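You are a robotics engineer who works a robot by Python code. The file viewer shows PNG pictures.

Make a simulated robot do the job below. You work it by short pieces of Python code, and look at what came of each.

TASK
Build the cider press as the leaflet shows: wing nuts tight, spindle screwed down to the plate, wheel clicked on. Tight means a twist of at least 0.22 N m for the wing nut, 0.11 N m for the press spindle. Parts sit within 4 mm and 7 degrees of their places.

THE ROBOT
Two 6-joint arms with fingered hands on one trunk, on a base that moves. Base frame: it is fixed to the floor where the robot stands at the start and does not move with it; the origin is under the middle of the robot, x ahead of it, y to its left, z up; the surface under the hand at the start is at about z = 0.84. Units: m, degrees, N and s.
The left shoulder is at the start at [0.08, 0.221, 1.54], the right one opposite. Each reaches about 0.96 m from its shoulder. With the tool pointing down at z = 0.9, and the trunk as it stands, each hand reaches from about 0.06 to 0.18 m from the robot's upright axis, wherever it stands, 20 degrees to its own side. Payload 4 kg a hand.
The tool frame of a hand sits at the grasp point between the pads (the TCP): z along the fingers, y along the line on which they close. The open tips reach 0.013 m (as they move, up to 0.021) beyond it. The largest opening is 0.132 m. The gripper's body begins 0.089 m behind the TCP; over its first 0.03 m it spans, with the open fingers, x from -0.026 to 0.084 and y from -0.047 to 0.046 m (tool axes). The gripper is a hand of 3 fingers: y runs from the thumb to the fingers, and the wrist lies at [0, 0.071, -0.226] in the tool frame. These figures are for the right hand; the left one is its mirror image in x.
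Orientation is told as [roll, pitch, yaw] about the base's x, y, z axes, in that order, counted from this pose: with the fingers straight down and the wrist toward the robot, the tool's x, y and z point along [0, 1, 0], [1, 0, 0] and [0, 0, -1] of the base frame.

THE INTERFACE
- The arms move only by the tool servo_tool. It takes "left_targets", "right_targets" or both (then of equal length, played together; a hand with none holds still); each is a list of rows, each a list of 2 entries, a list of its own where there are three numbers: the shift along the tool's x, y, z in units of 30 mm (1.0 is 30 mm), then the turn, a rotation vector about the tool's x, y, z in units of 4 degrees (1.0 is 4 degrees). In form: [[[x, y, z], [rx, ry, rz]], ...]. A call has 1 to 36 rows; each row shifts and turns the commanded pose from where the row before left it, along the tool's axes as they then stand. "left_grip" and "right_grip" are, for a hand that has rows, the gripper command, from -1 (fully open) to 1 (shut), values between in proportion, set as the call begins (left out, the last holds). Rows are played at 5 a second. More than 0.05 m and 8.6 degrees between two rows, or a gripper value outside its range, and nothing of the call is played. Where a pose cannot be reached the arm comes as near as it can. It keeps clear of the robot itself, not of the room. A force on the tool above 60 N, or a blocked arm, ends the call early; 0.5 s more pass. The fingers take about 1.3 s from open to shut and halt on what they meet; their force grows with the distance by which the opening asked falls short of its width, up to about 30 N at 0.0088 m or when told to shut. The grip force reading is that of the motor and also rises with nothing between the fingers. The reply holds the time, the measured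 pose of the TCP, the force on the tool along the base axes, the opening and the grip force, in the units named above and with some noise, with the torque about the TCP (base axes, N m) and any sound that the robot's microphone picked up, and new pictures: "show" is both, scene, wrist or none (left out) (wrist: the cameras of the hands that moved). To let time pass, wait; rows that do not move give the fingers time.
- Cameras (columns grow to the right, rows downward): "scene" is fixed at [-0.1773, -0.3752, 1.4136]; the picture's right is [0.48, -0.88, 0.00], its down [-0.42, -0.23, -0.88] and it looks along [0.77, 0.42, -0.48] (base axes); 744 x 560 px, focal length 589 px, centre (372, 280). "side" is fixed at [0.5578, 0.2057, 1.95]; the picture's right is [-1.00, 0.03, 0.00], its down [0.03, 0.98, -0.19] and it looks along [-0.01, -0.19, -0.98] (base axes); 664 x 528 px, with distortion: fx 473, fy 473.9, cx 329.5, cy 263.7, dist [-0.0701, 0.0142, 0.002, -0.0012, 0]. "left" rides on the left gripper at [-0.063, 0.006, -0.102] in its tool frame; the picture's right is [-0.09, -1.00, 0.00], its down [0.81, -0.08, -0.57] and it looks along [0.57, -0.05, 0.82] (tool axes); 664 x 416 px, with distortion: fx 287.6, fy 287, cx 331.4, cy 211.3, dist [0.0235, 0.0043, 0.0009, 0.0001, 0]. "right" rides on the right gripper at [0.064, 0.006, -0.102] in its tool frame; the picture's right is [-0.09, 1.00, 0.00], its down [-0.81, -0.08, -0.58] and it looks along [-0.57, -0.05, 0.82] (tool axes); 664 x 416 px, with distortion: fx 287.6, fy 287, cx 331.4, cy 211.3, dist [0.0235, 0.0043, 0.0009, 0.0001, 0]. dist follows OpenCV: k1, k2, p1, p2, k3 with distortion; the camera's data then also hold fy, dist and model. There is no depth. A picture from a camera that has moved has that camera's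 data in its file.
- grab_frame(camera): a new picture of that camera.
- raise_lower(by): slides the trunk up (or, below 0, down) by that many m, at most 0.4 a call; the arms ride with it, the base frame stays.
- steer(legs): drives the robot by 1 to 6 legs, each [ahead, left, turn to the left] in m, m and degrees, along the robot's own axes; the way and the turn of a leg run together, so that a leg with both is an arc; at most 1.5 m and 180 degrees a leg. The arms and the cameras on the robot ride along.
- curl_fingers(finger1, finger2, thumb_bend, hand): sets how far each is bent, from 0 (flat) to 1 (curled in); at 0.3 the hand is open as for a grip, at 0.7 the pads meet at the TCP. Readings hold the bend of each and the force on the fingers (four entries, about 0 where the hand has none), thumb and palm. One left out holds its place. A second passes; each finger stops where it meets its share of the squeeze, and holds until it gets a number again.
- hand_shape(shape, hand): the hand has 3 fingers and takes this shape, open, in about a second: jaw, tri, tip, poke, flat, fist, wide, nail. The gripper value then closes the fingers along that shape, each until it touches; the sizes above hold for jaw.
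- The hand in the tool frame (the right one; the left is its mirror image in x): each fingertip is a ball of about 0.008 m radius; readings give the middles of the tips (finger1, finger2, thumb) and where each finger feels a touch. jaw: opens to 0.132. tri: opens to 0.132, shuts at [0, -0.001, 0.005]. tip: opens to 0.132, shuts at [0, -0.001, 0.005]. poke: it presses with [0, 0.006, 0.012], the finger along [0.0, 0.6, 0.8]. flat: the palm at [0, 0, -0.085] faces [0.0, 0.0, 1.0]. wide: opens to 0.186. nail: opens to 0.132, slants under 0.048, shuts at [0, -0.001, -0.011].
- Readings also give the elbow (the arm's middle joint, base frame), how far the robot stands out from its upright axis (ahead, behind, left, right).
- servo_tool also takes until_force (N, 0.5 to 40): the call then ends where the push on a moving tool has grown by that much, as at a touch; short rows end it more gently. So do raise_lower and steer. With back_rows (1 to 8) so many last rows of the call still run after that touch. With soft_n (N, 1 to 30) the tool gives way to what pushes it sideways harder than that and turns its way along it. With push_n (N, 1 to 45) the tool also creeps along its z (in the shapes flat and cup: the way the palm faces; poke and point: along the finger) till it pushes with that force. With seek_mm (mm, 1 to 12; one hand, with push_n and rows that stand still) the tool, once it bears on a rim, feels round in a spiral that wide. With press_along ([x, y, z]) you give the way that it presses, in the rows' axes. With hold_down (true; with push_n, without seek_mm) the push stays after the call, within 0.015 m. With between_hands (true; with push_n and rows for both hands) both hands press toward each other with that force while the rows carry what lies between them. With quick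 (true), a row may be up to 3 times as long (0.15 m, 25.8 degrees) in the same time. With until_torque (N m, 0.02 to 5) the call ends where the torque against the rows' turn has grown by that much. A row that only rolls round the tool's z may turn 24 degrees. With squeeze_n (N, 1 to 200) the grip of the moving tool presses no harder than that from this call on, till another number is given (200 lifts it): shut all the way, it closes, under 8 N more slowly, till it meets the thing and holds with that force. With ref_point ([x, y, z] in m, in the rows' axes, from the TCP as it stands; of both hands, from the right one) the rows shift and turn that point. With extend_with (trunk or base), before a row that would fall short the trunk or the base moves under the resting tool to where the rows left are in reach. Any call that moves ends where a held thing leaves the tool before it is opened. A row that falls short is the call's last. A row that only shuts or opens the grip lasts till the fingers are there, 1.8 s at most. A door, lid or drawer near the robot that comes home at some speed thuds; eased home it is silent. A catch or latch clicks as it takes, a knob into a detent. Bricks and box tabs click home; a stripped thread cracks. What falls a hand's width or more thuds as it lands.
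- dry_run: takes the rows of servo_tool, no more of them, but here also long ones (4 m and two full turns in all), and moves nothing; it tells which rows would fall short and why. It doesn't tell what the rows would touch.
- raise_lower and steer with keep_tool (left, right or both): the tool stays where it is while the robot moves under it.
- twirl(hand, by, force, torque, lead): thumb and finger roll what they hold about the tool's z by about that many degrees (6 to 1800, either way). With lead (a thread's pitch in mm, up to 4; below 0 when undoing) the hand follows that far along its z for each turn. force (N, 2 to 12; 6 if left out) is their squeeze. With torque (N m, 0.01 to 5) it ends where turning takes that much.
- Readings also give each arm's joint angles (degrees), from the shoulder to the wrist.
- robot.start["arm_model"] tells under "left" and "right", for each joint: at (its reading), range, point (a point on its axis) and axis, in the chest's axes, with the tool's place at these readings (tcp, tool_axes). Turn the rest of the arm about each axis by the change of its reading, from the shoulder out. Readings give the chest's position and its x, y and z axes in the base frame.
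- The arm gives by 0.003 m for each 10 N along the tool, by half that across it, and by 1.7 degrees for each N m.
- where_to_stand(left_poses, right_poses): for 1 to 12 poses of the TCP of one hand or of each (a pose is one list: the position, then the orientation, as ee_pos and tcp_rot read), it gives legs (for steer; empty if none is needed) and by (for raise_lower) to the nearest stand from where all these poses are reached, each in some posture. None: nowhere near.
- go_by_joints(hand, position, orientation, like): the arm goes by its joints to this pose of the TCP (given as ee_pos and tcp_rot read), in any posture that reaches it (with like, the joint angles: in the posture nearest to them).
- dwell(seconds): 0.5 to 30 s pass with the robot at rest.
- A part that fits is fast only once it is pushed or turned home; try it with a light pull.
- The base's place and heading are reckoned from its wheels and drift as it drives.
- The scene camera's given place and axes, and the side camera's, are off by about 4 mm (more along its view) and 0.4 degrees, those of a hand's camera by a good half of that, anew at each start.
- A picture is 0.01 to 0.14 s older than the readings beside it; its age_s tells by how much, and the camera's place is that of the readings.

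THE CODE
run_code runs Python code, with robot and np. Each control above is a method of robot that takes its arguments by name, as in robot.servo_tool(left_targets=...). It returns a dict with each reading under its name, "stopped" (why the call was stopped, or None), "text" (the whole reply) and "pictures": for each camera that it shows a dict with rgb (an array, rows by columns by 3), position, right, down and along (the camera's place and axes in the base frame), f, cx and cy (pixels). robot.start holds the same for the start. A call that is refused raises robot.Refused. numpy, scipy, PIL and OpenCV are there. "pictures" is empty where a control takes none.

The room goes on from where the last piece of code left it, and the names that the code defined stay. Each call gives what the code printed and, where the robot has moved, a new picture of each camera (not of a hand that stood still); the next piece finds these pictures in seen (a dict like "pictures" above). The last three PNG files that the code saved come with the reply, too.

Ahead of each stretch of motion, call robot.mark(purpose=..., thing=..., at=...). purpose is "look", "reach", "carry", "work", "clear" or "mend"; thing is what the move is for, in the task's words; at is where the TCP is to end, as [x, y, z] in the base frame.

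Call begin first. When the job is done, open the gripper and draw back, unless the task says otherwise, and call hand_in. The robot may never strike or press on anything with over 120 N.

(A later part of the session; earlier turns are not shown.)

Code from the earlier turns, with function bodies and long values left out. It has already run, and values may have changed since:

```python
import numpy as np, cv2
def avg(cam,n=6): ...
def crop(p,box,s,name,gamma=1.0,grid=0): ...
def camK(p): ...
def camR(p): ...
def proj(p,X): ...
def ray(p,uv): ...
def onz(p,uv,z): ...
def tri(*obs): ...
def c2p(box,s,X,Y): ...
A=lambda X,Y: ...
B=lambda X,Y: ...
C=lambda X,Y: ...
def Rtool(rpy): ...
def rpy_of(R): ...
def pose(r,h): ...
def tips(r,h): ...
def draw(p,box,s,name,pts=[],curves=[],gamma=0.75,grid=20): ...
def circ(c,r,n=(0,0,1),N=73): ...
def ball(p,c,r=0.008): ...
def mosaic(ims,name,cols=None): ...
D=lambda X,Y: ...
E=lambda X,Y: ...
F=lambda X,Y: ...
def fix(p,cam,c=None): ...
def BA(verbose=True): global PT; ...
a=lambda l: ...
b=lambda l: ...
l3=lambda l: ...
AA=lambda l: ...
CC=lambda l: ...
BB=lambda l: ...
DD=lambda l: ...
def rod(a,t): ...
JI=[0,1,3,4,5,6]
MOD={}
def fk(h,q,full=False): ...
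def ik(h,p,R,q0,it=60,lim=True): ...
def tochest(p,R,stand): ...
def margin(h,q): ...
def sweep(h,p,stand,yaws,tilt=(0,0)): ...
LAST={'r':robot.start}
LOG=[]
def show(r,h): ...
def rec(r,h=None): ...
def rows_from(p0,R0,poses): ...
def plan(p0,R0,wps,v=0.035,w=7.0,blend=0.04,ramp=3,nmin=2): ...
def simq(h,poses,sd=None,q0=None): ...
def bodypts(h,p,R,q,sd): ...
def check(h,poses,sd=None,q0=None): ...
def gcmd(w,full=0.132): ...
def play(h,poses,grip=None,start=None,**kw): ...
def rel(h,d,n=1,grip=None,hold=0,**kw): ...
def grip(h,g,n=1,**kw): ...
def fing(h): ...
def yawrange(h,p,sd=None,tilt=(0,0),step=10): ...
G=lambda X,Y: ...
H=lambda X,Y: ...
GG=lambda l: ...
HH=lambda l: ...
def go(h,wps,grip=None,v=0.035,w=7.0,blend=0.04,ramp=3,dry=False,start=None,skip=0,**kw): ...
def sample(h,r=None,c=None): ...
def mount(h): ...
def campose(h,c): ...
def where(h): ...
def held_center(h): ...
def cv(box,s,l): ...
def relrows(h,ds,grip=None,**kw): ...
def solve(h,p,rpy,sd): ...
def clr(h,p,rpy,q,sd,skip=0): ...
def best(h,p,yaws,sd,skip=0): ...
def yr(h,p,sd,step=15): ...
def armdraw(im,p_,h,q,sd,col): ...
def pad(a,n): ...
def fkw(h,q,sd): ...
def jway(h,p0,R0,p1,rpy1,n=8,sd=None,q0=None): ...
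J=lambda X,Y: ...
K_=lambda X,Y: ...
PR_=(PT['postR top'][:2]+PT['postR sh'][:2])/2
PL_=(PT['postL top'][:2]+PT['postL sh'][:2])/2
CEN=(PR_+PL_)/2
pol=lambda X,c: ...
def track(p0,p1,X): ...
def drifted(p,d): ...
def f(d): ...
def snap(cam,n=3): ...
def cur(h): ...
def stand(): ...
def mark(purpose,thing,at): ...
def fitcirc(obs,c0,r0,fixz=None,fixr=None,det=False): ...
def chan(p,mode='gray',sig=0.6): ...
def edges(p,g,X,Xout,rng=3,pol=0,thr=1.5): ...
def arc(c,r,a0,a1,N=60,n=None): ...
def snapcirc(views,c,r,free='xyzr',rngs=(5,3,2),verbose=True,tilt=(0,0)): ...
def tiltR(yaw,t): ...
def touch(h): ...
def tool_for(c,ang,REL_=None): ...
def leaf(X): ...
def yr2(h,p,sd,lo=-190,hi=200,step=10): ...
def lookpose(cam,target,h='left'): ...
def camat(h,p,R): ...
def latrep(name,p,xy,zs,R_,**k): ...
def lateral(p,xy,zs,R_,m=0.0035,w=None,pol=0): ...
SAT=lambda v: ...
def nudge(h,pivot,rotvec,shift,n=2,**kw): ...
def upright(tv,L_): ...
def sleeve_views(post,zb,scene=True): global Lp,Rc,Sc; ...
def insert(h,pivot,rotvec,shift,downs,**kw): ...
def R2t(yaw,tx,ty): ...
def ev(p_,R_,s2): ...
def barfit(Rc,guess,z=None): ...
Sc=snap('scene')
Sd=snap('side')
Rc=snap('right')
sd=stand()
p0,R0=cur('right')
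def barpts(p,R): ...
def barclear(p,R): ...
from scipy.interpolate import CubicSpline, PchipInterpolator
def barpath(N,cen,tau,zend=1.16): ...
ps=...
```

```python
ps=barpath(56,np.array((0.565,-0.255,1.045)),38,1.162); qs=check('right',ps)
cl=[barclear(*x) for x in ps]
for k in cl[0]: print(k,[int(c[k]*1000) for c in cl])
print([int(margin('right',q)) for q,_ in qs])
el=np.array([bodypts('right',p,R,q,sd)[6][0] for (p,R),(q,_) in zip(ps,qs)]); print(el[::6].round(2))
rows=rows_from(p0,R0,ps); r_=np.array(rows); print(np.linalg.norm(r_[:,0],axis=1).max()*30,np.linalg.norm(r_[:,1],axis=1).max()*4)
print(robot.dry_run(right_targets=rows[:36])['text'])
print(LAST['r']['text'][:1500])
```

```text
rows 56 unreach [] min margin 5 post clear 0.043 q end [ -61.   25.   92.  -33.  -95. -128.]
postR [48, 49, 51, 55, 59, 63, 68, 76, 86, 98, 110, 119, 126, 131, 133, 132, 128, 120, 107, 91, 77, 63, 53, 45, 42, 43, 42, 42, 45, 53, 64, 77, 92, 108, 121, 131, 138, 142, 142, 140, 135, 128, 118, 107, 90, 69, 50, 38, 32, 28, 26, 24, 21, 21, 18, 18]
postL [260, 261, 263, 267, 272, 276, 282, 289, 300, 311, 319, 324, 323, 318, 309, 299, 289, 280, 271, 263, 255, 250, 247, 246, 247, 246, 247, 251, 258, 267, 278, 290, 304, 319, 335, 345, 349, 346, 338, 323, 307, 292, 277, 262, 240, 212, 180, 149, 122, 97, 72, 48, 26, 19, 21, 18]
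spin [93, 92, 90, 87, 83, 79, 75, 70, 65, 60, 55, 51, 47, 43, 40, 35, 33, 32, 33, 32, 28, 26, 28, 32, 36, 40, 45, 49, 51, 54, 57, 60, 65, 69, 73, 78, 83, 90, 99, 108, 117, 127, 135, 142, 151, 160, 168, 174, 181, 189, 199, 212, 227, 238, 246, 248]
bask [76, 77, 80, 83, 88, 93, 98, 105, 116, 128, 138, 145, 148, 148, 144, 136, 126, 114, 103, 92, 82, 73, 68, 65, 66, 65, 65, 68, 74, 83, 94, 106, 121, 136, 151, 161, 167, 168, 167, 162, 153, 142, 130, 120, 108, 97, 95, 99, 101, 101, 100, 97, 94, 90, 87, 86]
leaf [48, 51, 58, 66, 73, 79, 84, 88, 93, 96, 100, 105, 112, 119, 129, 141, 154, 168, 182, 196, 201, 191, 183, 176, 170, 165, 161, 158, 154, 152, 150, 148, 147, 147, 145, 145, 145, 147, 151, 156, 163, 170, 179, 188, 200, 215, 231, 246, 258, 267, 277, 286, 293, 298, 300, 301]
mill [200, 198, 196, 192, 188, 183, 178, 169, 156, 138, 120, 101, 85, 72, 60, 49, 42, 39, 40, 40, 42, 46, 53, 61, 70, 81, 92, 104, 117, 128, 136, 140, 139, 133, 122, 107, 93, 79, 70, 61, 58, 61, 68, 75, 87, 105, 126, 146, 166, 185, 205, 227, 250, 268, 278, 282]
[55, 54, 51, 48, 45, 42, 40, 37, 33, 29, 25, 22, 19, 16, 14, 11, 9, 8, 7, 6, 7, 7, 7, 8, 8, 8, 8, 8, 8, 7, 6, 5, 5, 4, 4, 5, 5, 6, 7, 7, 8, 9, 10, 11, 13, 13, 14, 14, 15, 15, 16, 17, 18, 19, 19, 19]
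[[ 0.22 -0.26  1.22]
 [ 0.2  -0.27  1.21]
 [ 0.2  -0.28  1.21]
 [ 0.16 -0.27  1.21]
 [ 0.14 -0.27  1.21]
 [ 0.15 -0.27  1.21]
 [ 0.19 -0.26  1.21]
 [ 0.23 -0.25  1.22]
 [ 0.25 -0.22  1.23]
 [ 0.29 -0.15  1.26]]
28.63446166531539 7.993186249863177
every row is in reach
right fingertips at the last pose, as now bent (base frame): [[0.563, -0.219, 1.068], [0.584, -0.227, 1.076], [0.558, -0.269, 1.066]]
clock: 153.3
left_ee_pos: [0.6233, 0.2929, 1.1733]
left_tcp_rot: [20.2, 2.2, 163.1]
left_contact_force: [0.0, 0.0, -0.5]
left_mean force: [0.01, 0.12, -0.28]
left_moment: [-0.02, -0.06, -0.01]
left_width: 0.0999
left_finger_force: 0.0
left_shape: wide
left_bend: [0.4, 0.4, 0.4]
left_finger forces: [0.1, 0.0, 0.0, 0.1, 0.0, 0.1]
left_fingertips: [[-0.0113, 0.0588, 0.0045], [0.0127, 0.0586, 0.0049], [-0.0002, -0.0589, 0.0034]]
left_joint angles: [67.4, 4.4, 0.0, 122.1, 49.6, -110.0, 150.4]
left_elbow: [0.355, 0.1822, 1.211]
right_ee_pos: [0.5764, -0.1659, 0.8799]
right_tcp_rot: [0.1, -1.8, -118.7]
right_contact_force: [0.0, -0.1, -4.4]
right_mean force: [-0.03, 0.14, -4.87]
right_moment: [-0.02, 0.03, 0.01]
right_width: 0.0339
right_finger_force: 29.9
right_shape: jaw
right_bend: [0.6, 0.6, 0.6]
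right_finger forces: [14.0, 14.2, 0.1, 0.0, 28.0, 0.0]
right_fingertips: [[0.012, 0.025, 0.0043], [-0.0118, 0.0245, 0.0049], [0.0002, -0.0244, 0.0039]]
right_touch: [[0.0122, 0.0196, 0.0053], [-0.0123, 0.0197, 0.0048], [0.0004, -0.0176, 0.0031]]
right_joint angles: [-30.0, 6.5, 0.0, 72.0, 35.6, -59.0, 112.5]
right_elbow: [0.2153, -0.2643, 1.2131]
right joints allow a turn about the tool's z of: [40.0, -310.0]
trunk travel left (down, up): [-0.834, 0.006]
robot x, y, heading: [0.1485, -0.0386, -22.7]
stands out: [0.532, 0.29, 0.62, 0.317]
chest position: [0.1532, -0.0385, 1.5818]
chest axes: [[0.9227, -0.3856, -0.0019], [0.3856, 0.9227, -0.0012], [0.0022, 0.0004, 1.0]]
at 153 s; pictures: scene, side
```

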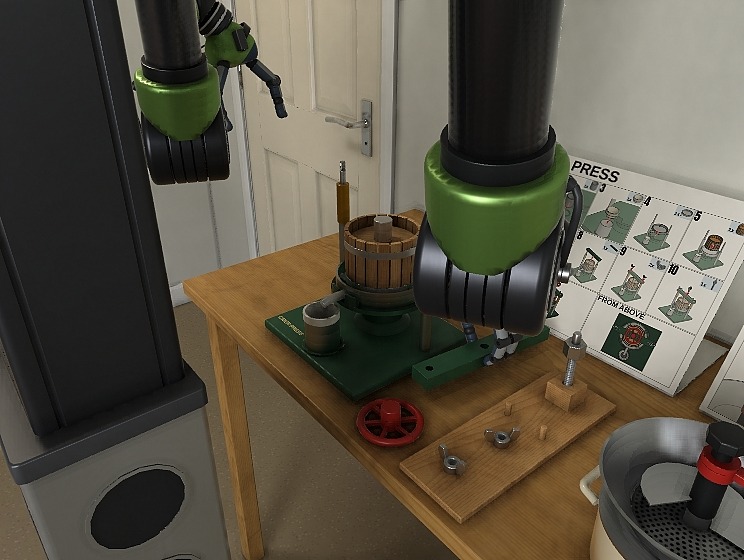

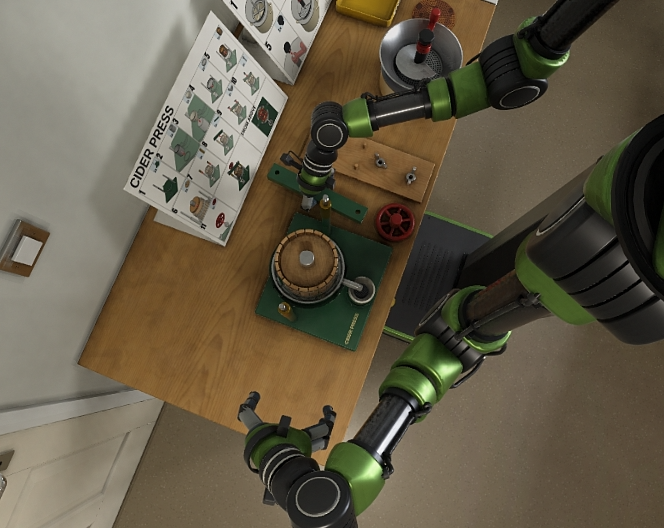

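```python
mark('carry','crossbar',[CEN[0],CEN[1],1.096])
r=play('right',ps); where('right'); print(r['right_touch'],r['right_fingertips'])
Rc=snap('right'); Lc=snap('left'); Sd=snap('side')
crop(Rc,(0,0,664,416),1.5,'rc.png',0.8,50); crop(Lc,(240,160,480,400),4,'lc.png',0.8,20); crop(Sd,(230,150,400,360),4.5,'sd.png',0.8,20)
```

```text
t=161.1 stopped: None | pos [ 0.5636 -0.2468  1.0734] rot [-17.7, -8.5, 72.7] F [0.0, 0.7, -5.7] M [-0.01, -0.01, 0.0] w 0.0339 gf 30.5
    right joints allow a turn about the tool's z of: [0.0, -100.0]
t=165.4 stopped: None | pos [0.5987 0.0258 1.1534] rot [-0.2, -1.7, 157.2] F [1.0, 0.7, -5.0] M [0.05, 0.02, -0.01] w 0.0338 gf 29.6
    right joints allow a turn about the tool's z of: [30.0, -40.0]
right cam-pose [0.6007 0.0245 1.153 ] [ -0.2   -1.66 156.91]
[[0.0119, 0.0191, 0.0042], [-0.0125, 0.0188, 0.0054], [0.0001, -0.0199, 0.0038]] [[0.0114, 0.0244, 0.004], [-0.0124, 0.0237, 0.0051], [-0.0002, -0.0254, 0.0042]]
at 165 s; pictures: scene, right, side, rc.png, lc.png, sd.png
```

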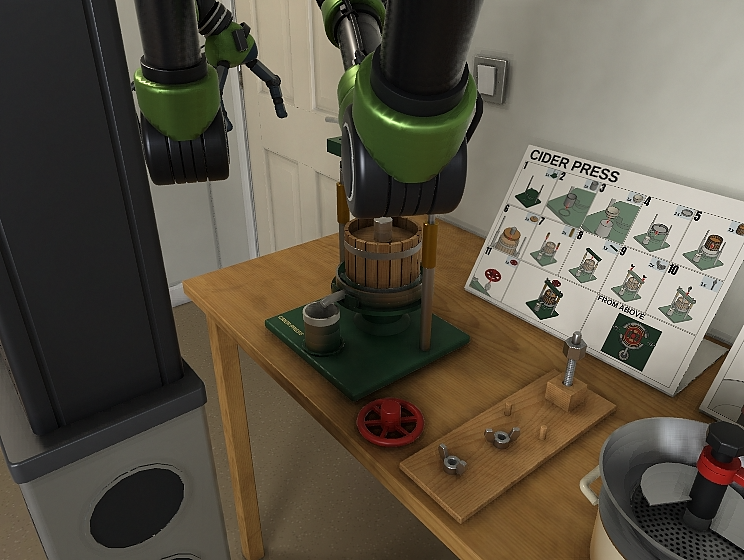

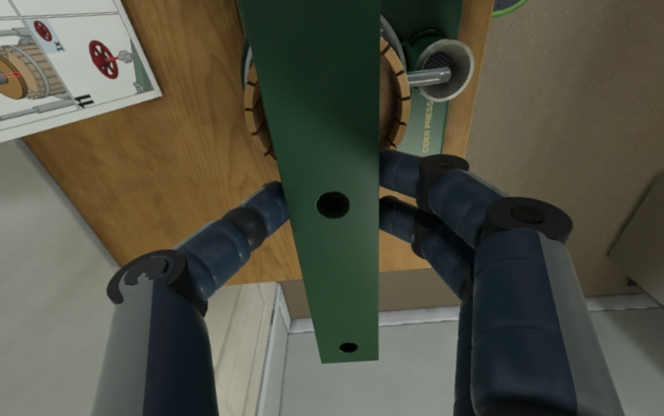

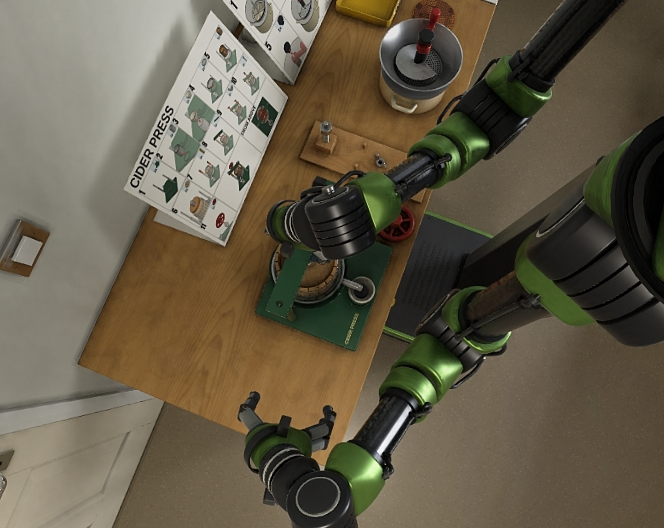

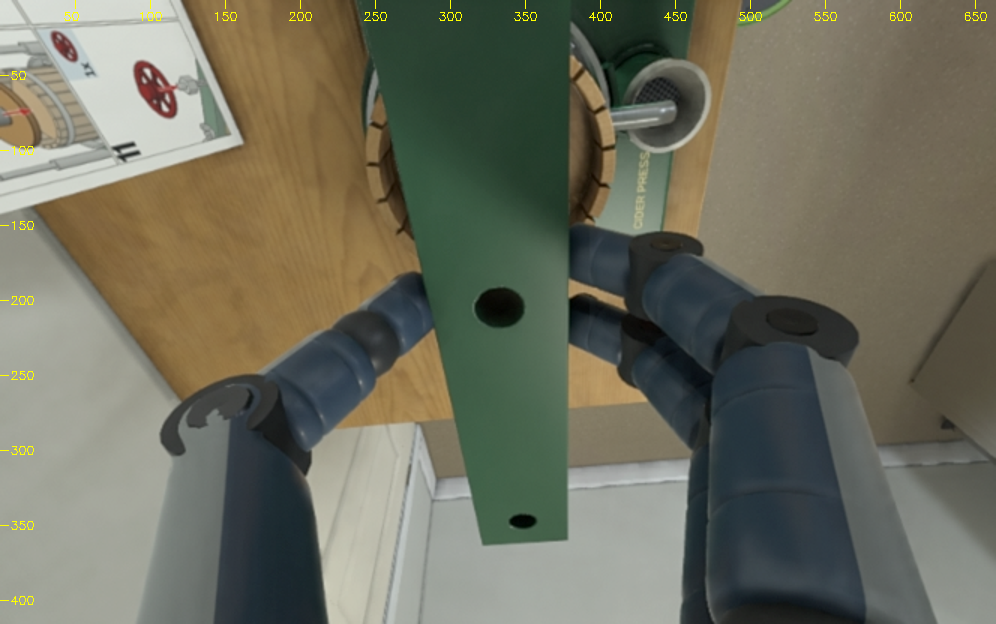

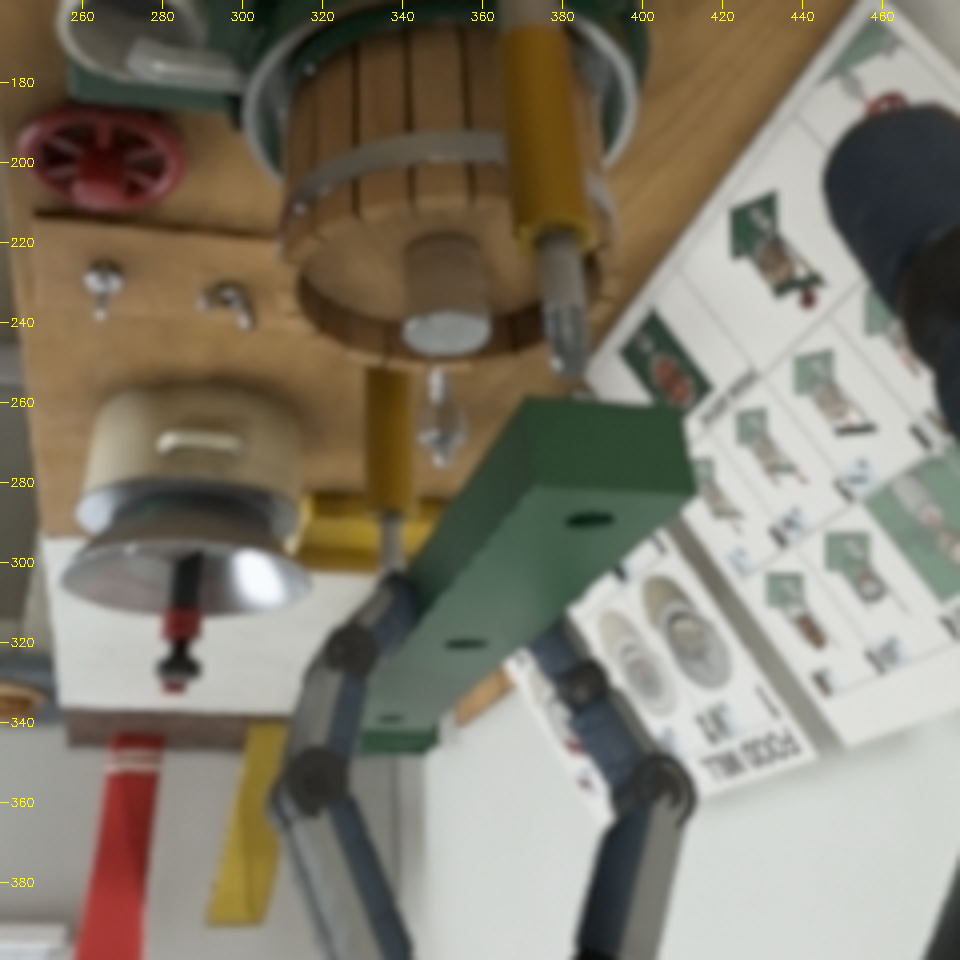

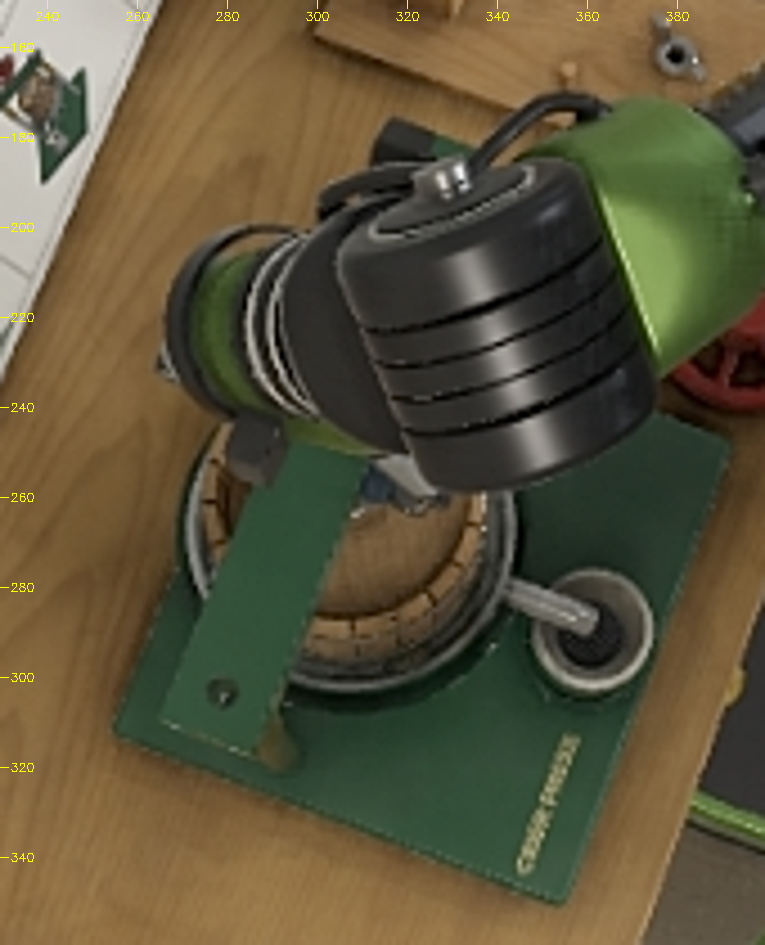

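```python
Lc=snap('left',6); Sd=snap('side',6); Rc=snap('right',4); Sc=snap('scene',4)
def blob(p,uv,rad,dark=True,thr=0.5,s=8):
    g=p['rgb'].astype(np.float32).mean(2); rx,ry=(rad,rad) if np.ndim(rad)==0 else rad
    x0,y0=int(round(uv[0]-rx)),int(round(uv[1]-ry)); w=g[y0:y0+2*ry+1,x0:x0+2*rx+1]
    w=cv2.resize(w,None,fx=s,fy=s,interpolation=cv2.INTER_CUBIC); bg=np.median(np.r_[w[0],w[-1],w[:,0],w[:,-1]])
    d=(bg-w) if dark else (w-bg); m=d>thr*np.percentile(d,97); yy,xx=np.nonzero(m)
    return np.array([x0+(xx.mean()+0.5)/s-0.5,y0+(yy.mean()+0.5)/s-0.5])
hL=blob(Lc,(386.5,289),(9,4)); hM=blob(Lc,(355,320),(7,3)); hR=blob(Lc,(336.5,338.7),(5,2)); print(hL,hM,hR)
rM=blob(Rc,(332.5,205),22); rL=blob(Rc,(348.5,347.5),(13,8)); print(rM,rL)
ims=[draw(Lc,(350,210,425,305),9,'x.png',[np.r_[PL_[:2],1.1175],np.r_[PL_[:2],1.081]],[],0.7,10),draw(Lc,(315,260,390,355),9,'x.png',[np.r_[PR_[:2],1.1175],np.r_[PR_[:2],1.081]],[],0.7,10)]
mosaic(ims,'m.png')
ims=[draw(Sd,(258,285,303,325),14,'x.png',[np.r_[PL_[:2],1.1175],np.r_[PL_[:2],1.157]],[],0.7,10),draw(Sc,(315,125,360,200),8,'x.png',[np.r_[PL_[:2],1.1175]],[],0.7,10)]
mosaic(ims,'m2.png')
print(tri((Lc,hL),(Rc,rL)),tri((Lc,hM),(Rc,rM)))
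```

```text
[386.6447 289.5619] [355.7937 320.5205] [337.179  339.2705]
[332.7    204.6319] [348.2196 347.0628]
(array([0.6416, 0.1219, 1.1555]), [array([0.5, 0.2]), array([ 0.6, -0.4])]) (array([0.5994, 0.0229, 1.1562]), [array([0.6, 0.1]), array([ 1.7, -0.7])])
at 165 s; pictures: m.png, x.png, m2.png
```

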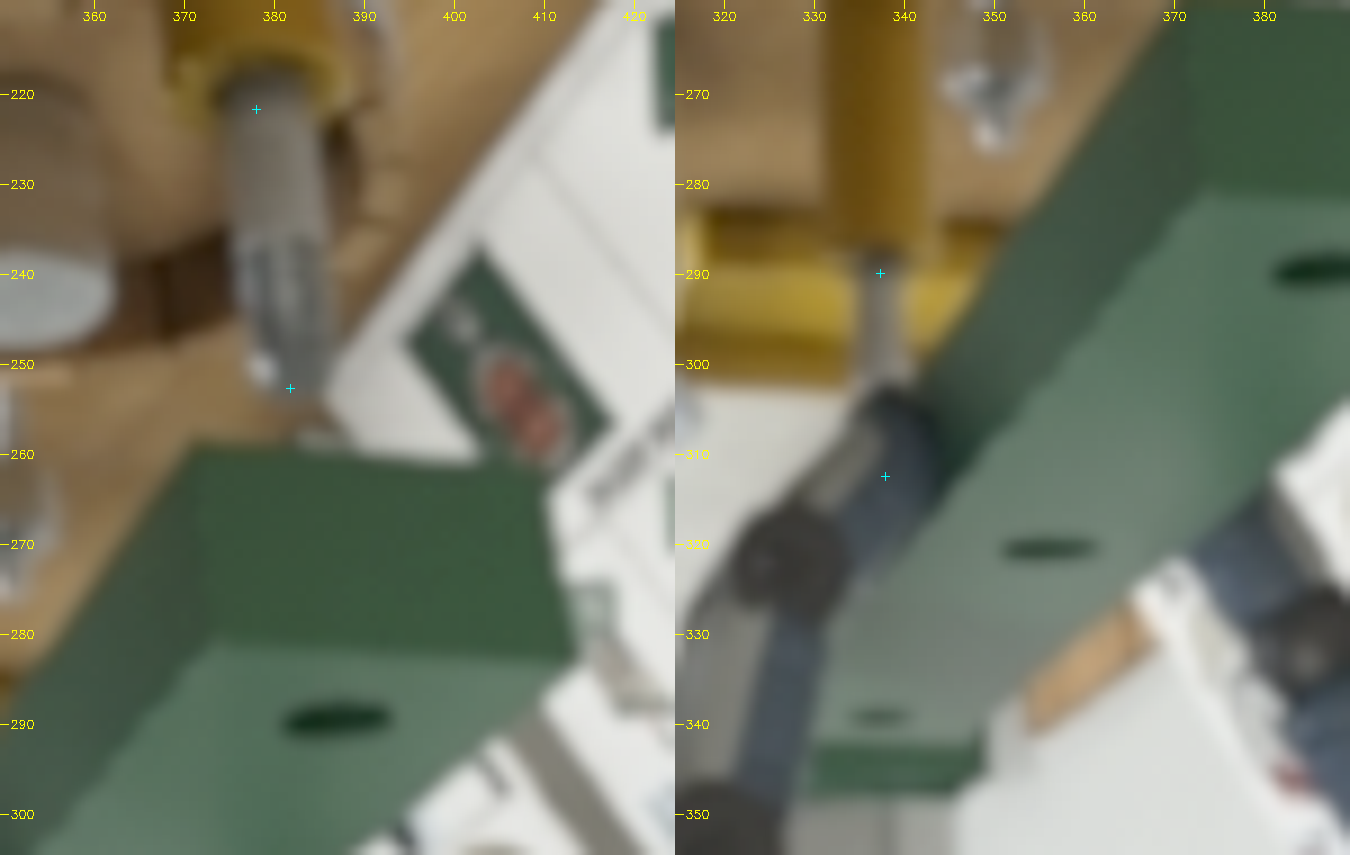

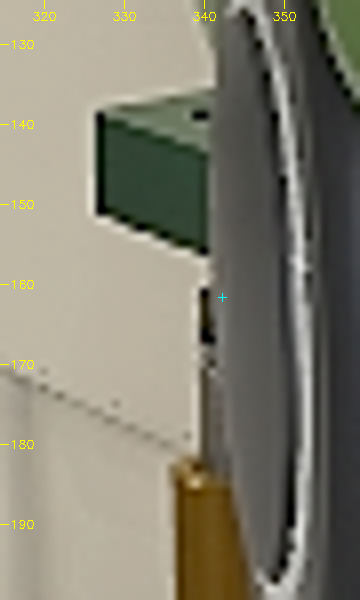

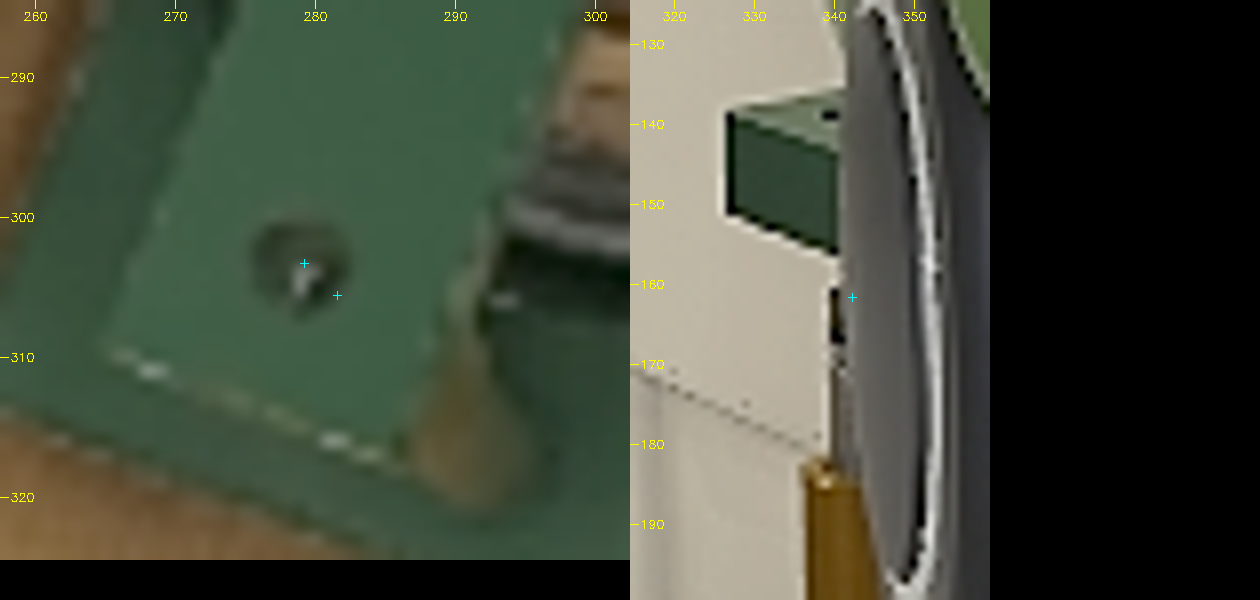

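```python
u=np.r_[(PL_-PR_)[:2]/np.linalg.norm((PL_-PR_)[:2]),0]; nn=np.array([u[1],-u[0],0]); print(u,nn)
# rays of the left camera through the holes, cut at the posts' along-positions
def cut(p,uv,X):
    o=np.array(p['position']); v=ray(p,uv)[0]; t=((X-o)@u)/(v@u); Y=o+t*v; return round((Y-X)@nn*1000,2),round(Y[2],4)
for nm,h_,X in(('L',hL,PL_),('M',hM,CEN),('R',hR,PR_)): print(nm,cut(Lc,h_,np.r_[X[:2],0]))
g=Lc['rgb'].astype(float)
np.set_printoptions(linewidth=220)
for row in (226,230,234,244,248): print(row,(g[row,370:392,0]-g[row,370:392,2]).round(0).astype(int))
for row in (291,294,297): print(row,(g[row,329:346,0]-g[row,329:346,2]).round(0).astype(int))
sL=blob(Sd,(279,303.3),6); print(sL, onz(Sd,(278.9,303.5),1.1555))
```

```text
[0.3869 0.9221 0.    ] [ 0.9221 -0.3869  0.    ]
L (np.float64(0.39), np.float64(1.1548))
M (np.float64(-0.86), np.float64(1.1559))
R (np.float64(-1.89), np.float64(1.1569))
226 [53 51 49 43 37 28 22 19 17 17 17 18 18 17 17 18 20 22 27 34 43 49]
230 [50 48 46 42 38 30 23 19 17 17 17 17 16 17 17 19 25 28 32 37 43 51]
234 [42 39 37 34 29 24 19 16 15 14 15 15 15 15 16 21 27 33 38 43 47 49]
244 [21 23 25 27 28 25 20 12  5  2  2  4  4  4  4  9 17 28 36 36 30 22]
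248 [44 49 51 53 54 52 43 29 14  5  1  2  3  3  4  6  9 13 14 13 10  9]
291 [112 112 110 104  89  65  41  22  16  19  34  59  85 102 110 112 110]
294 [115 118 119 116 103  78  48  27  18  22  38  66  94 112 117 109  90]
297 [89 91 93 91 82 62 39 23 16 19 29 49 70 79 72 53 30]
[278.9803 303.3626] [0.6416 0.1208 1.1555]
at 165 s; pictures: none, as the robot has not moved
```

```python
Xe=np.r_[PL_[:2],0]+0.018*u
for uv in((373,281),(413.5,283),(370.5,258.8),(410,261.5)): print(cut(Lc,np.array(uv,float),Xe))
p,R=cur('right')
piv=np.r_[CEN[:2],1.146]
rv=np.radians(0.55)*nn+np.radians(0.37)*np.array([0,0,1])
r=insert('right',piv,rv,0.0007*nn-0.0002*u+[0,0,-0.005],[0.006,0.004,0.0015],until_force=3)
where('right')
Lc=snap('left',6); Sd=snap('side',6); Rc=snap('right',4)
ims=[draw(Lc,(350,200,425,295),9,'x.png',[np.r_[PL_[:2],1.1175],np.r_[PL_[:2],1.081]],[],0.7,10),draw(Lc,(315,255,390,350),9,'x.png',[np.r_[PR_[:2],1.1175],np.r_[PR_[:2],1.081]],[],0.7,10)]
mosaic(ims,'m.png')
draw(Sd,(258,285,303,325),14,'x.png',[np.r_[PL_[:2],1.1175],np.r_[PL_[:2],1.14]],[],0.7,10);
```

```text
(np.float64(-18.25), np.float64(1.1546))
(np.float64(18.73), np.float64(1.154))
(np.float64(-18.6), np.float64(1.1339))
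(np.float64(19.09), np.float64(1.1336))
rows 4 unreach [] min margin 21 post clear 0.102 q end [ -61.   24.   91.  -32.  -93. -127.]
t=166.7 stopped: None | pos [0.5998 0.0265 1.1355] rot [-0.5, -1.4, 157.6] F [-0.5, -0.5, -6.3] M [-0.02, 0.0, -0.01] w 0.0338 gf 30.9
    right joints allow a turn about the tool's z of: [40.0, -40.0]
right cam-pose [0.6012 0.0244 1.1366] [ -0.6   -1.51 157.39]
at 167 s; pictures: scene, right, side, m.png, x.png
```

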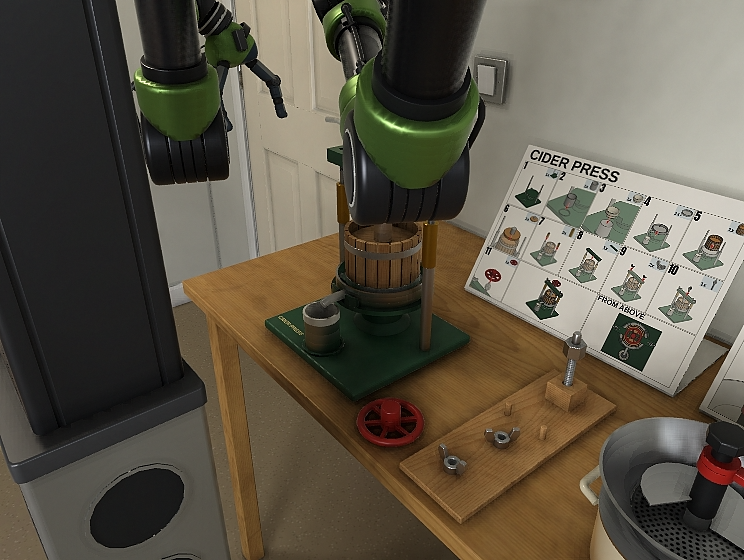

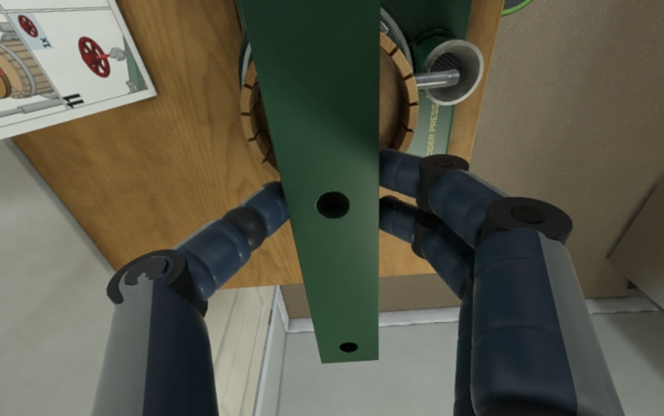

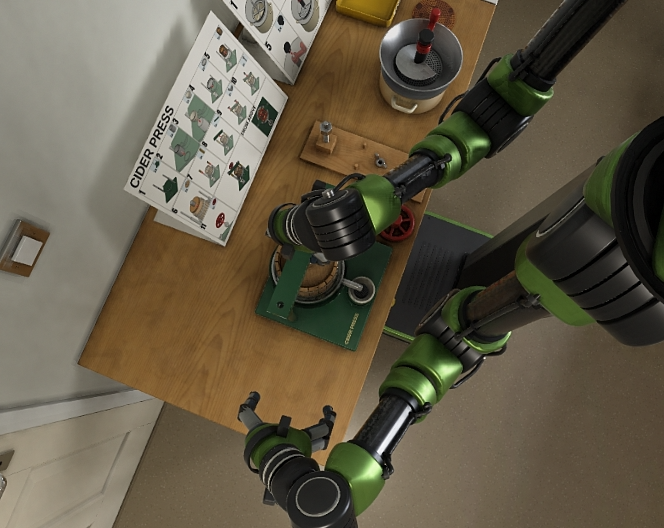

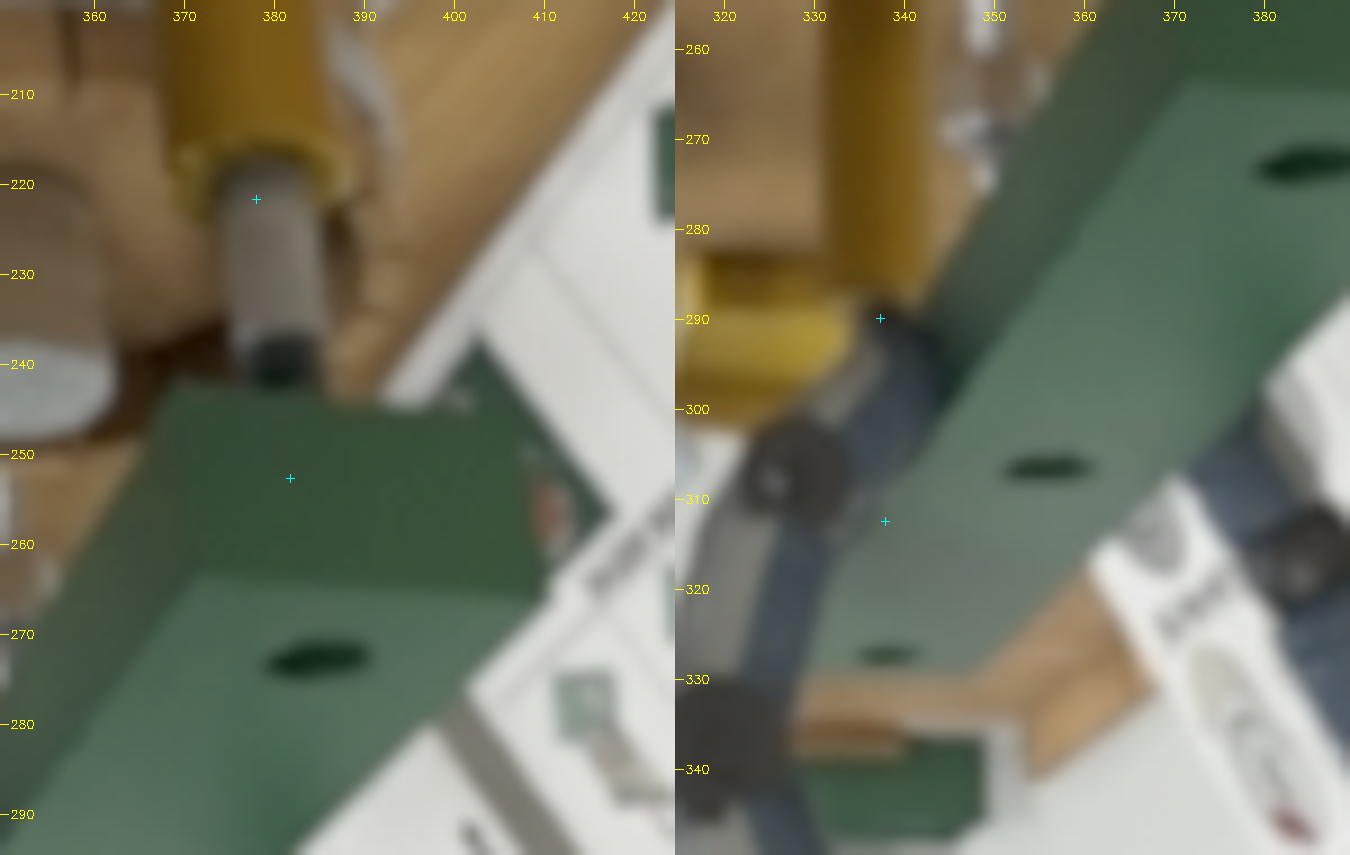

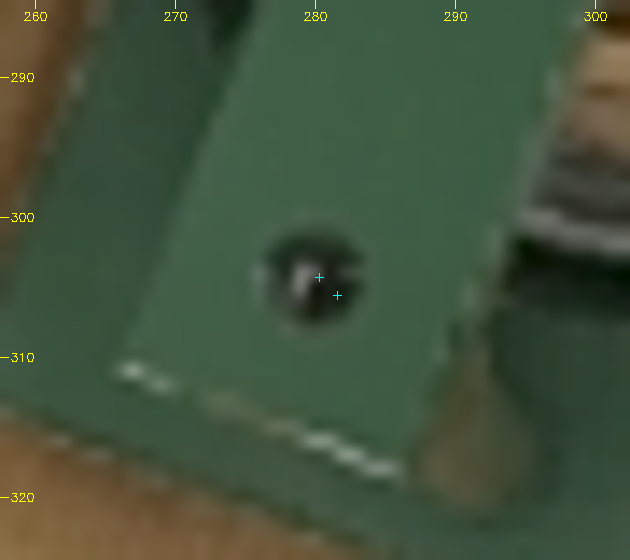

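```python
hL=blob(Lc,(385,272.7),(9,4)); hM=blob(Lc,(356,306.5),(7,3)); hR=blob(Lc,(338,327.3),(5,1)); print(hL,hM,hR)
for nm,h_,X in(('L',hL,PL_),('M',hM,CEN),('R',hR,PR_)): print(nm,cut(Lc,h_,np.r_[X[:2],0]))
X=onz(Sd,(279.85,304.3),1.1385); print(X,(X[:2]-PL_[:2])@u[:2],(X[:2]-PL_[:2])@nn[:2])
```

```text
[384.7552 272.8384] [355.8639 306.5786] [338.0756 327.4257]
L (np.float64(0.55), np.float64(1.1386))
M (np.float64(0.24), np.float64(1.1393))
R (np.float64(-0.12), np.float64(1.14))
[0.6417 0.1204 1.1385] 0.00014668096341248393 0.0009415508051501213
at 167 s; pictures: none, as the robot has not moved
```

```python
r=relrows('right',[[0,0,-d] for d in [0.002,0.002,0.003,0.004,0.005,0.005,0.005,0.005,0.004,0.003,0.002,0.002]],until_force=6.5)
where('right')
Lc=snap('left',4); crop(Lc,(290,180,430,340),6,'lc.png',0.7,10)
```

```text
t=168.7 stopped: stopped in row 8 (right hand): the force on the tool changed by as much as was asked; the commanded pose now lies on the row's line, as far along as the tool got | pos [0.5996 0.0255 1.1203] rot [-0.6, -1.4, 157.5] F [-0.8, 0.4, -3.2] M [0.02, -0.02, -0.03] w 0.0338 gf 29.9
    right joints allow a turn about the tool's z of: [40.0, -40.0] / stopped in row 8 (right hand): the force on the tool changed by as much as was asked; the commanded pose now lies on the row's line, as far along as the tool got
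right cam-pose [0.6019 0.0221 1.1211] [ -0.5   -1.49 157.38]
at 169 s; pictures: scene, right, side, lc.png
```

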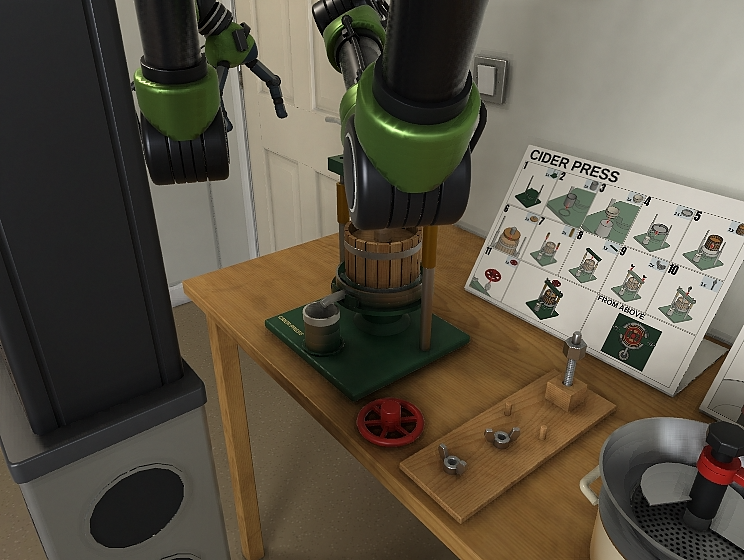

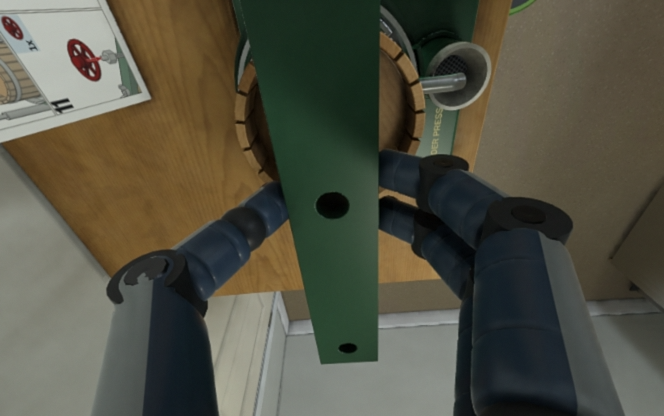

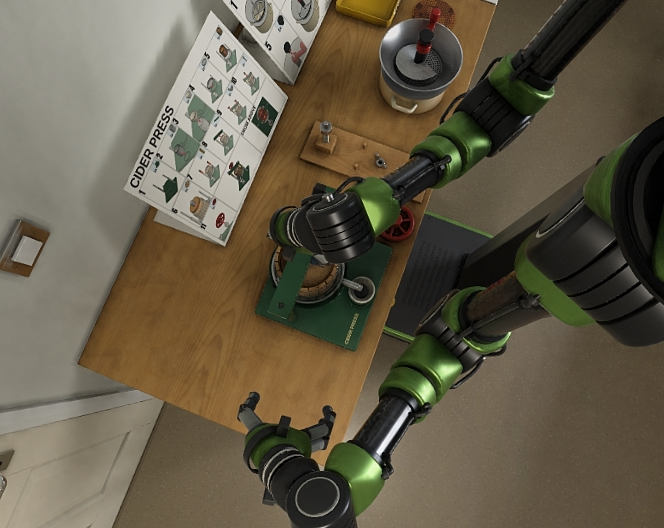

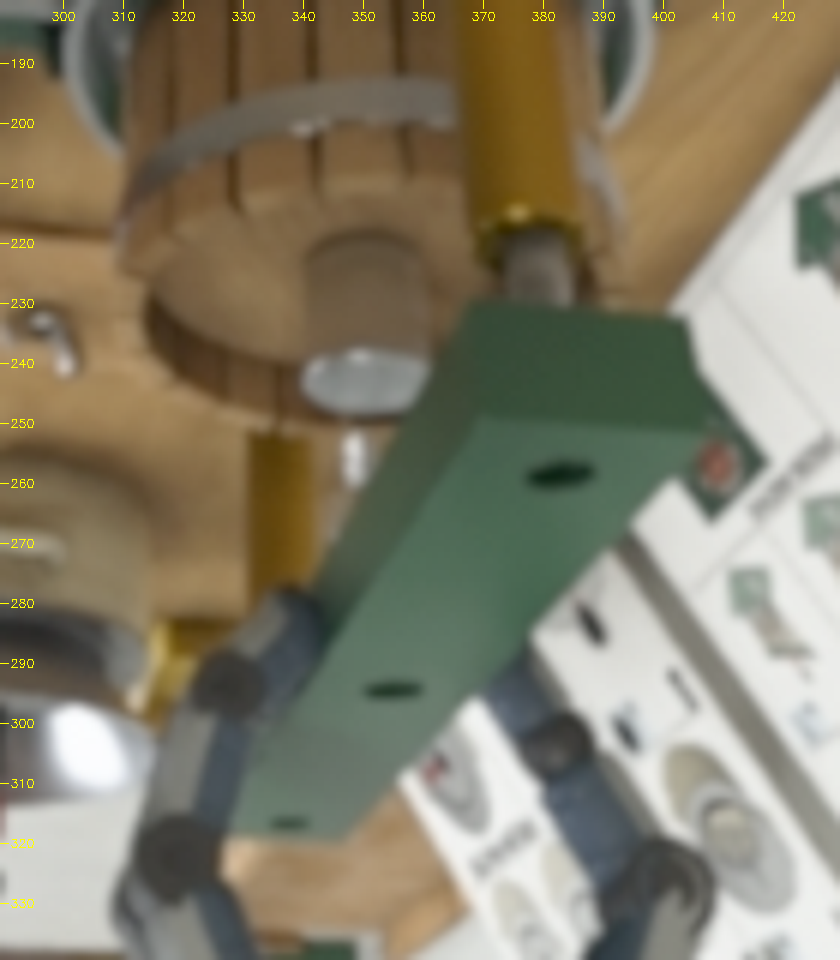

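```python
Lc=snap('left',8); Sd=snap('side',8); Rc=snap('right',4)
hL=blob(Lc,(383,258.5),(9,4)); hM=blob(Lc,(355,294.5),(7,3)); hR=blob(Lc,(337.5,316.5),(5,1)); print(hL,hM,hR)
for nm,h_,X in(('L',hL,PL_),('M',hM,CEN),('R',hR,PR_)): print(nm,cut(Lc,h_,np.r_[X[:2],0]))
rM=blob(Rc,(332.5,205),22); rL=blob(Rc,(348.5,347.5),(13,8)); print(rM,rL)
draw(Sd,(263,290,298,320),18,'x.png',[np.r_[PL_[:2],1.1175],np.r_[PL_[:2],1.123]],[],0.7,10)
print([robot.grab_frame(camera='right').keys()][0])
print(LAST['r']['text'][600:1300])
```

```text
[382.7843 258.7489] [355.0266 294.5668] [337.7316 316.6462]
L (np.float64(-0.82), np.float64(1.1228))
M (np.float64(-1.38), np.float64(1.1228))
R (np.float64(-2.03), np.float64(1.1225))
[332.1602 205.0156] [347.5781 347.6968]
dict_keys(['stopped', 'text', 'taken', 'pictures'])
-3.2]
right_moment: [0.02, -0.02, -0.03]
right_width: 0.0338
right_finger_force: 29.9
right_shape: jaw
right_bend: [0.61, 0.61, 0.6]
right_finger forces: [15.3, 13.9, 0.0, 0.0, 29.1, 0.0]
right_fingertips: [[0.0114, 0.0244, 0.004], [-0.0124, 0.0237, 0.0051], [-0.0002, -0.0254, 0.0042]]
right_touch: [[0.0113, 0.0189, 0.0041], [-0.0116, 0.0188, 0.0053], [-0.0001, -0.0188, 0.0041]]
right_joint angles: [-61.5, 22.7, 0.0, 90.3, -32.9, -91.1, -125.7]
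right_elbow: [0.2755, -0.1623, 1.2519]
right joints allow a turn about the tool's z of: [40.0, -40.0]
trunk travel left (down, up): [-0.834, 0.006]
robot x, y, heading: [0.1485, -0.0385, -22.7]
stands out: [0.457, 0.29, 0.621, 0.314]
chest position: [
at 169 s; pictures: x.png
```

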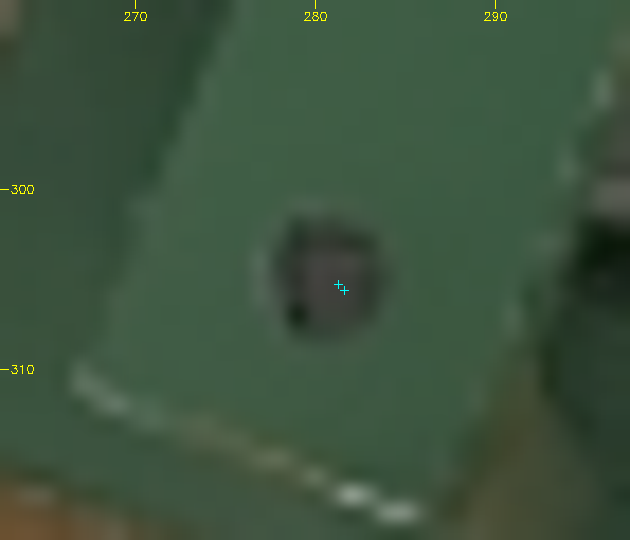

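```python
print(proj(Lc,[np.r_[PL_[:2],1.1175],np.r_[PL_[:2],1.081],np.r_[PR_[:2],1.081]]))
g=Lc['rgb'].astype(float); gg=g.mean(2)
for row in (224,226,228): print(row,gg[row,368:392].round(0).astype(int))
for row in (200,208,212): print(row,(g[row,360:392,2]).round(0).astype(int))
for row in (262,270): print(row,(g[row,325:348,2]).round(0).astype(int))
X=onz(Sd,(280.8,305.0),1.1228); print(X,(X[:2]-PL_[:2])@u[:2],(X[:2]-PL_[:2])@nn[:2])
for l in LOG[-3:]: print(l['right_ee_pos'],l['right_tcp_rot'],l['right_contact_force'],l['right_moment'])
```

```text
[[382.9917 253.903 ]
 [379.2633 222.8159]
 [338.4748 290.869 ]]
224 [53 45 37 26 17 18 30 41 46 47 50 54 59 65 69 67 55 41 30 27 40 60 71 73]
226 [53 50 46 39 31 28 35 42 43 43 43 46 50 56 66 72 65 44 27 22 26 46 65 73]
228 [49 46 43 38 33 31 36 43 43 41 42 44 47 53 63 74 73 50 29 26 31 39 50 57]
200 [38 49 57 59 54 42 26 14  8  6  4  4  4  5  6  7  8  8  9  8  8 10 11 15 24 33 39 42 48 61 79 98]
208 [26 25 24 24 23 22 19 14  9  6  4  4  5  6  7  7  8  9 10  9  9  9  9 12 18 32 54 73 84 87 86 83]
212 [39 37 37 38 40 40 36 23 11  6  4  3  4  5  4  5  5  7  8 10  9  9  9 10 13 19 30 39 44 51 64 80]
262 [41 42 43 43 42 35 19  8  5  4  4  4  4  5  7 11 18 28 36 43 51 56 60]
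270 [43 42 42 42 42 35 20  9  6  4  4  4  4  6  8 11 19 32 45 50 52 46 42]
[0.6417 0.12   1.1228] -0.00019226923773697115 0.0010584276600242178
[0.5987, 0.0258, 1.1534] [-0.2, -1.7, 157.2] [1.0, 0.7, -5.0] [0.05, 0.02, -0.01]
[0.5998, 0.0265, 1.1355] [-0.5, -1.4, 157.6] [-0.5, -0.5, -6.3] [-0.02, 0.0, -0.01]
[0.5996, 0.0255, 1.1203] [-0.6, -1.4, 157.5] [-0.8, 0.4, -3.2] [0.02, -0.02, -0.03]
at 169 s; pictures: none, as the robot has not moved
```

```python
r=rec(robot.servo_tool(right_targets=[[[0,0,0],[0,0,0]]]*3,push_n=7,seek_mm=1.5,press_along=(cur('right')[1].T@[0,0,-1.]).tolist()),'right')
where('right'); print(r['text'][-600:])
Lc=snap('left',4); crop(Lc,(290,170,430,330),6,'lc.png',0.7,10)
```

```text
t=173.2 stopped: stopped in row 3 (right hand): it sank and bears again, or is held from two sides; the commanded pose is now the measured one | pos [0.6001 0.026  1.0991] rot [-0.3, -1.4, 157.6] F [-1.7, 0.0, -1.4] M [0.01, 0.01, -0.01] w 0.034 gf 29.9
    right joints allow a turn about the tool's z of: [50.0, -40.0] / the right tool went since the first touch: [0.0004, 0.0011, -0.0218] / stopped in row 3 (right hand): it sank and bears again, or is held from two sides; the commanded pose is now the measured one
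right cam-pose [0.6022 0.0241 1.0989] [ -0.28  -1.48 157.24]
, 22.2, 0.0, 87.2, -33.1, -88.4, -123.8]
right_elbow: [0.2763, -0.1625, 1.2463]
right joints allow a turn about the tool's z of: [50.0, -40.0]
the right tool went since the first touch: [0.0004, 0.0011, -0.0218]
trunk travel left (down, up): [-0.834, 0.006]
robot x, y, heading: [0.1485, -0.0386, -22.7]
stands out: [0.457, 0.29, 0.62, 0.315]
chest position: [0.1534, -0.0376, 1.5818]
chest axes: [[0.9227, -0.3856, -0.0014], [0.3856, 0.9227, -0.0018], [0.002, 0.0011, 1.0]]
stopped in row 3 (right hand): it sank and bears again, or is held from two sides; the commanded pose is now the measured one
at 173 s; pictures: scene, right, side, lc.png
```

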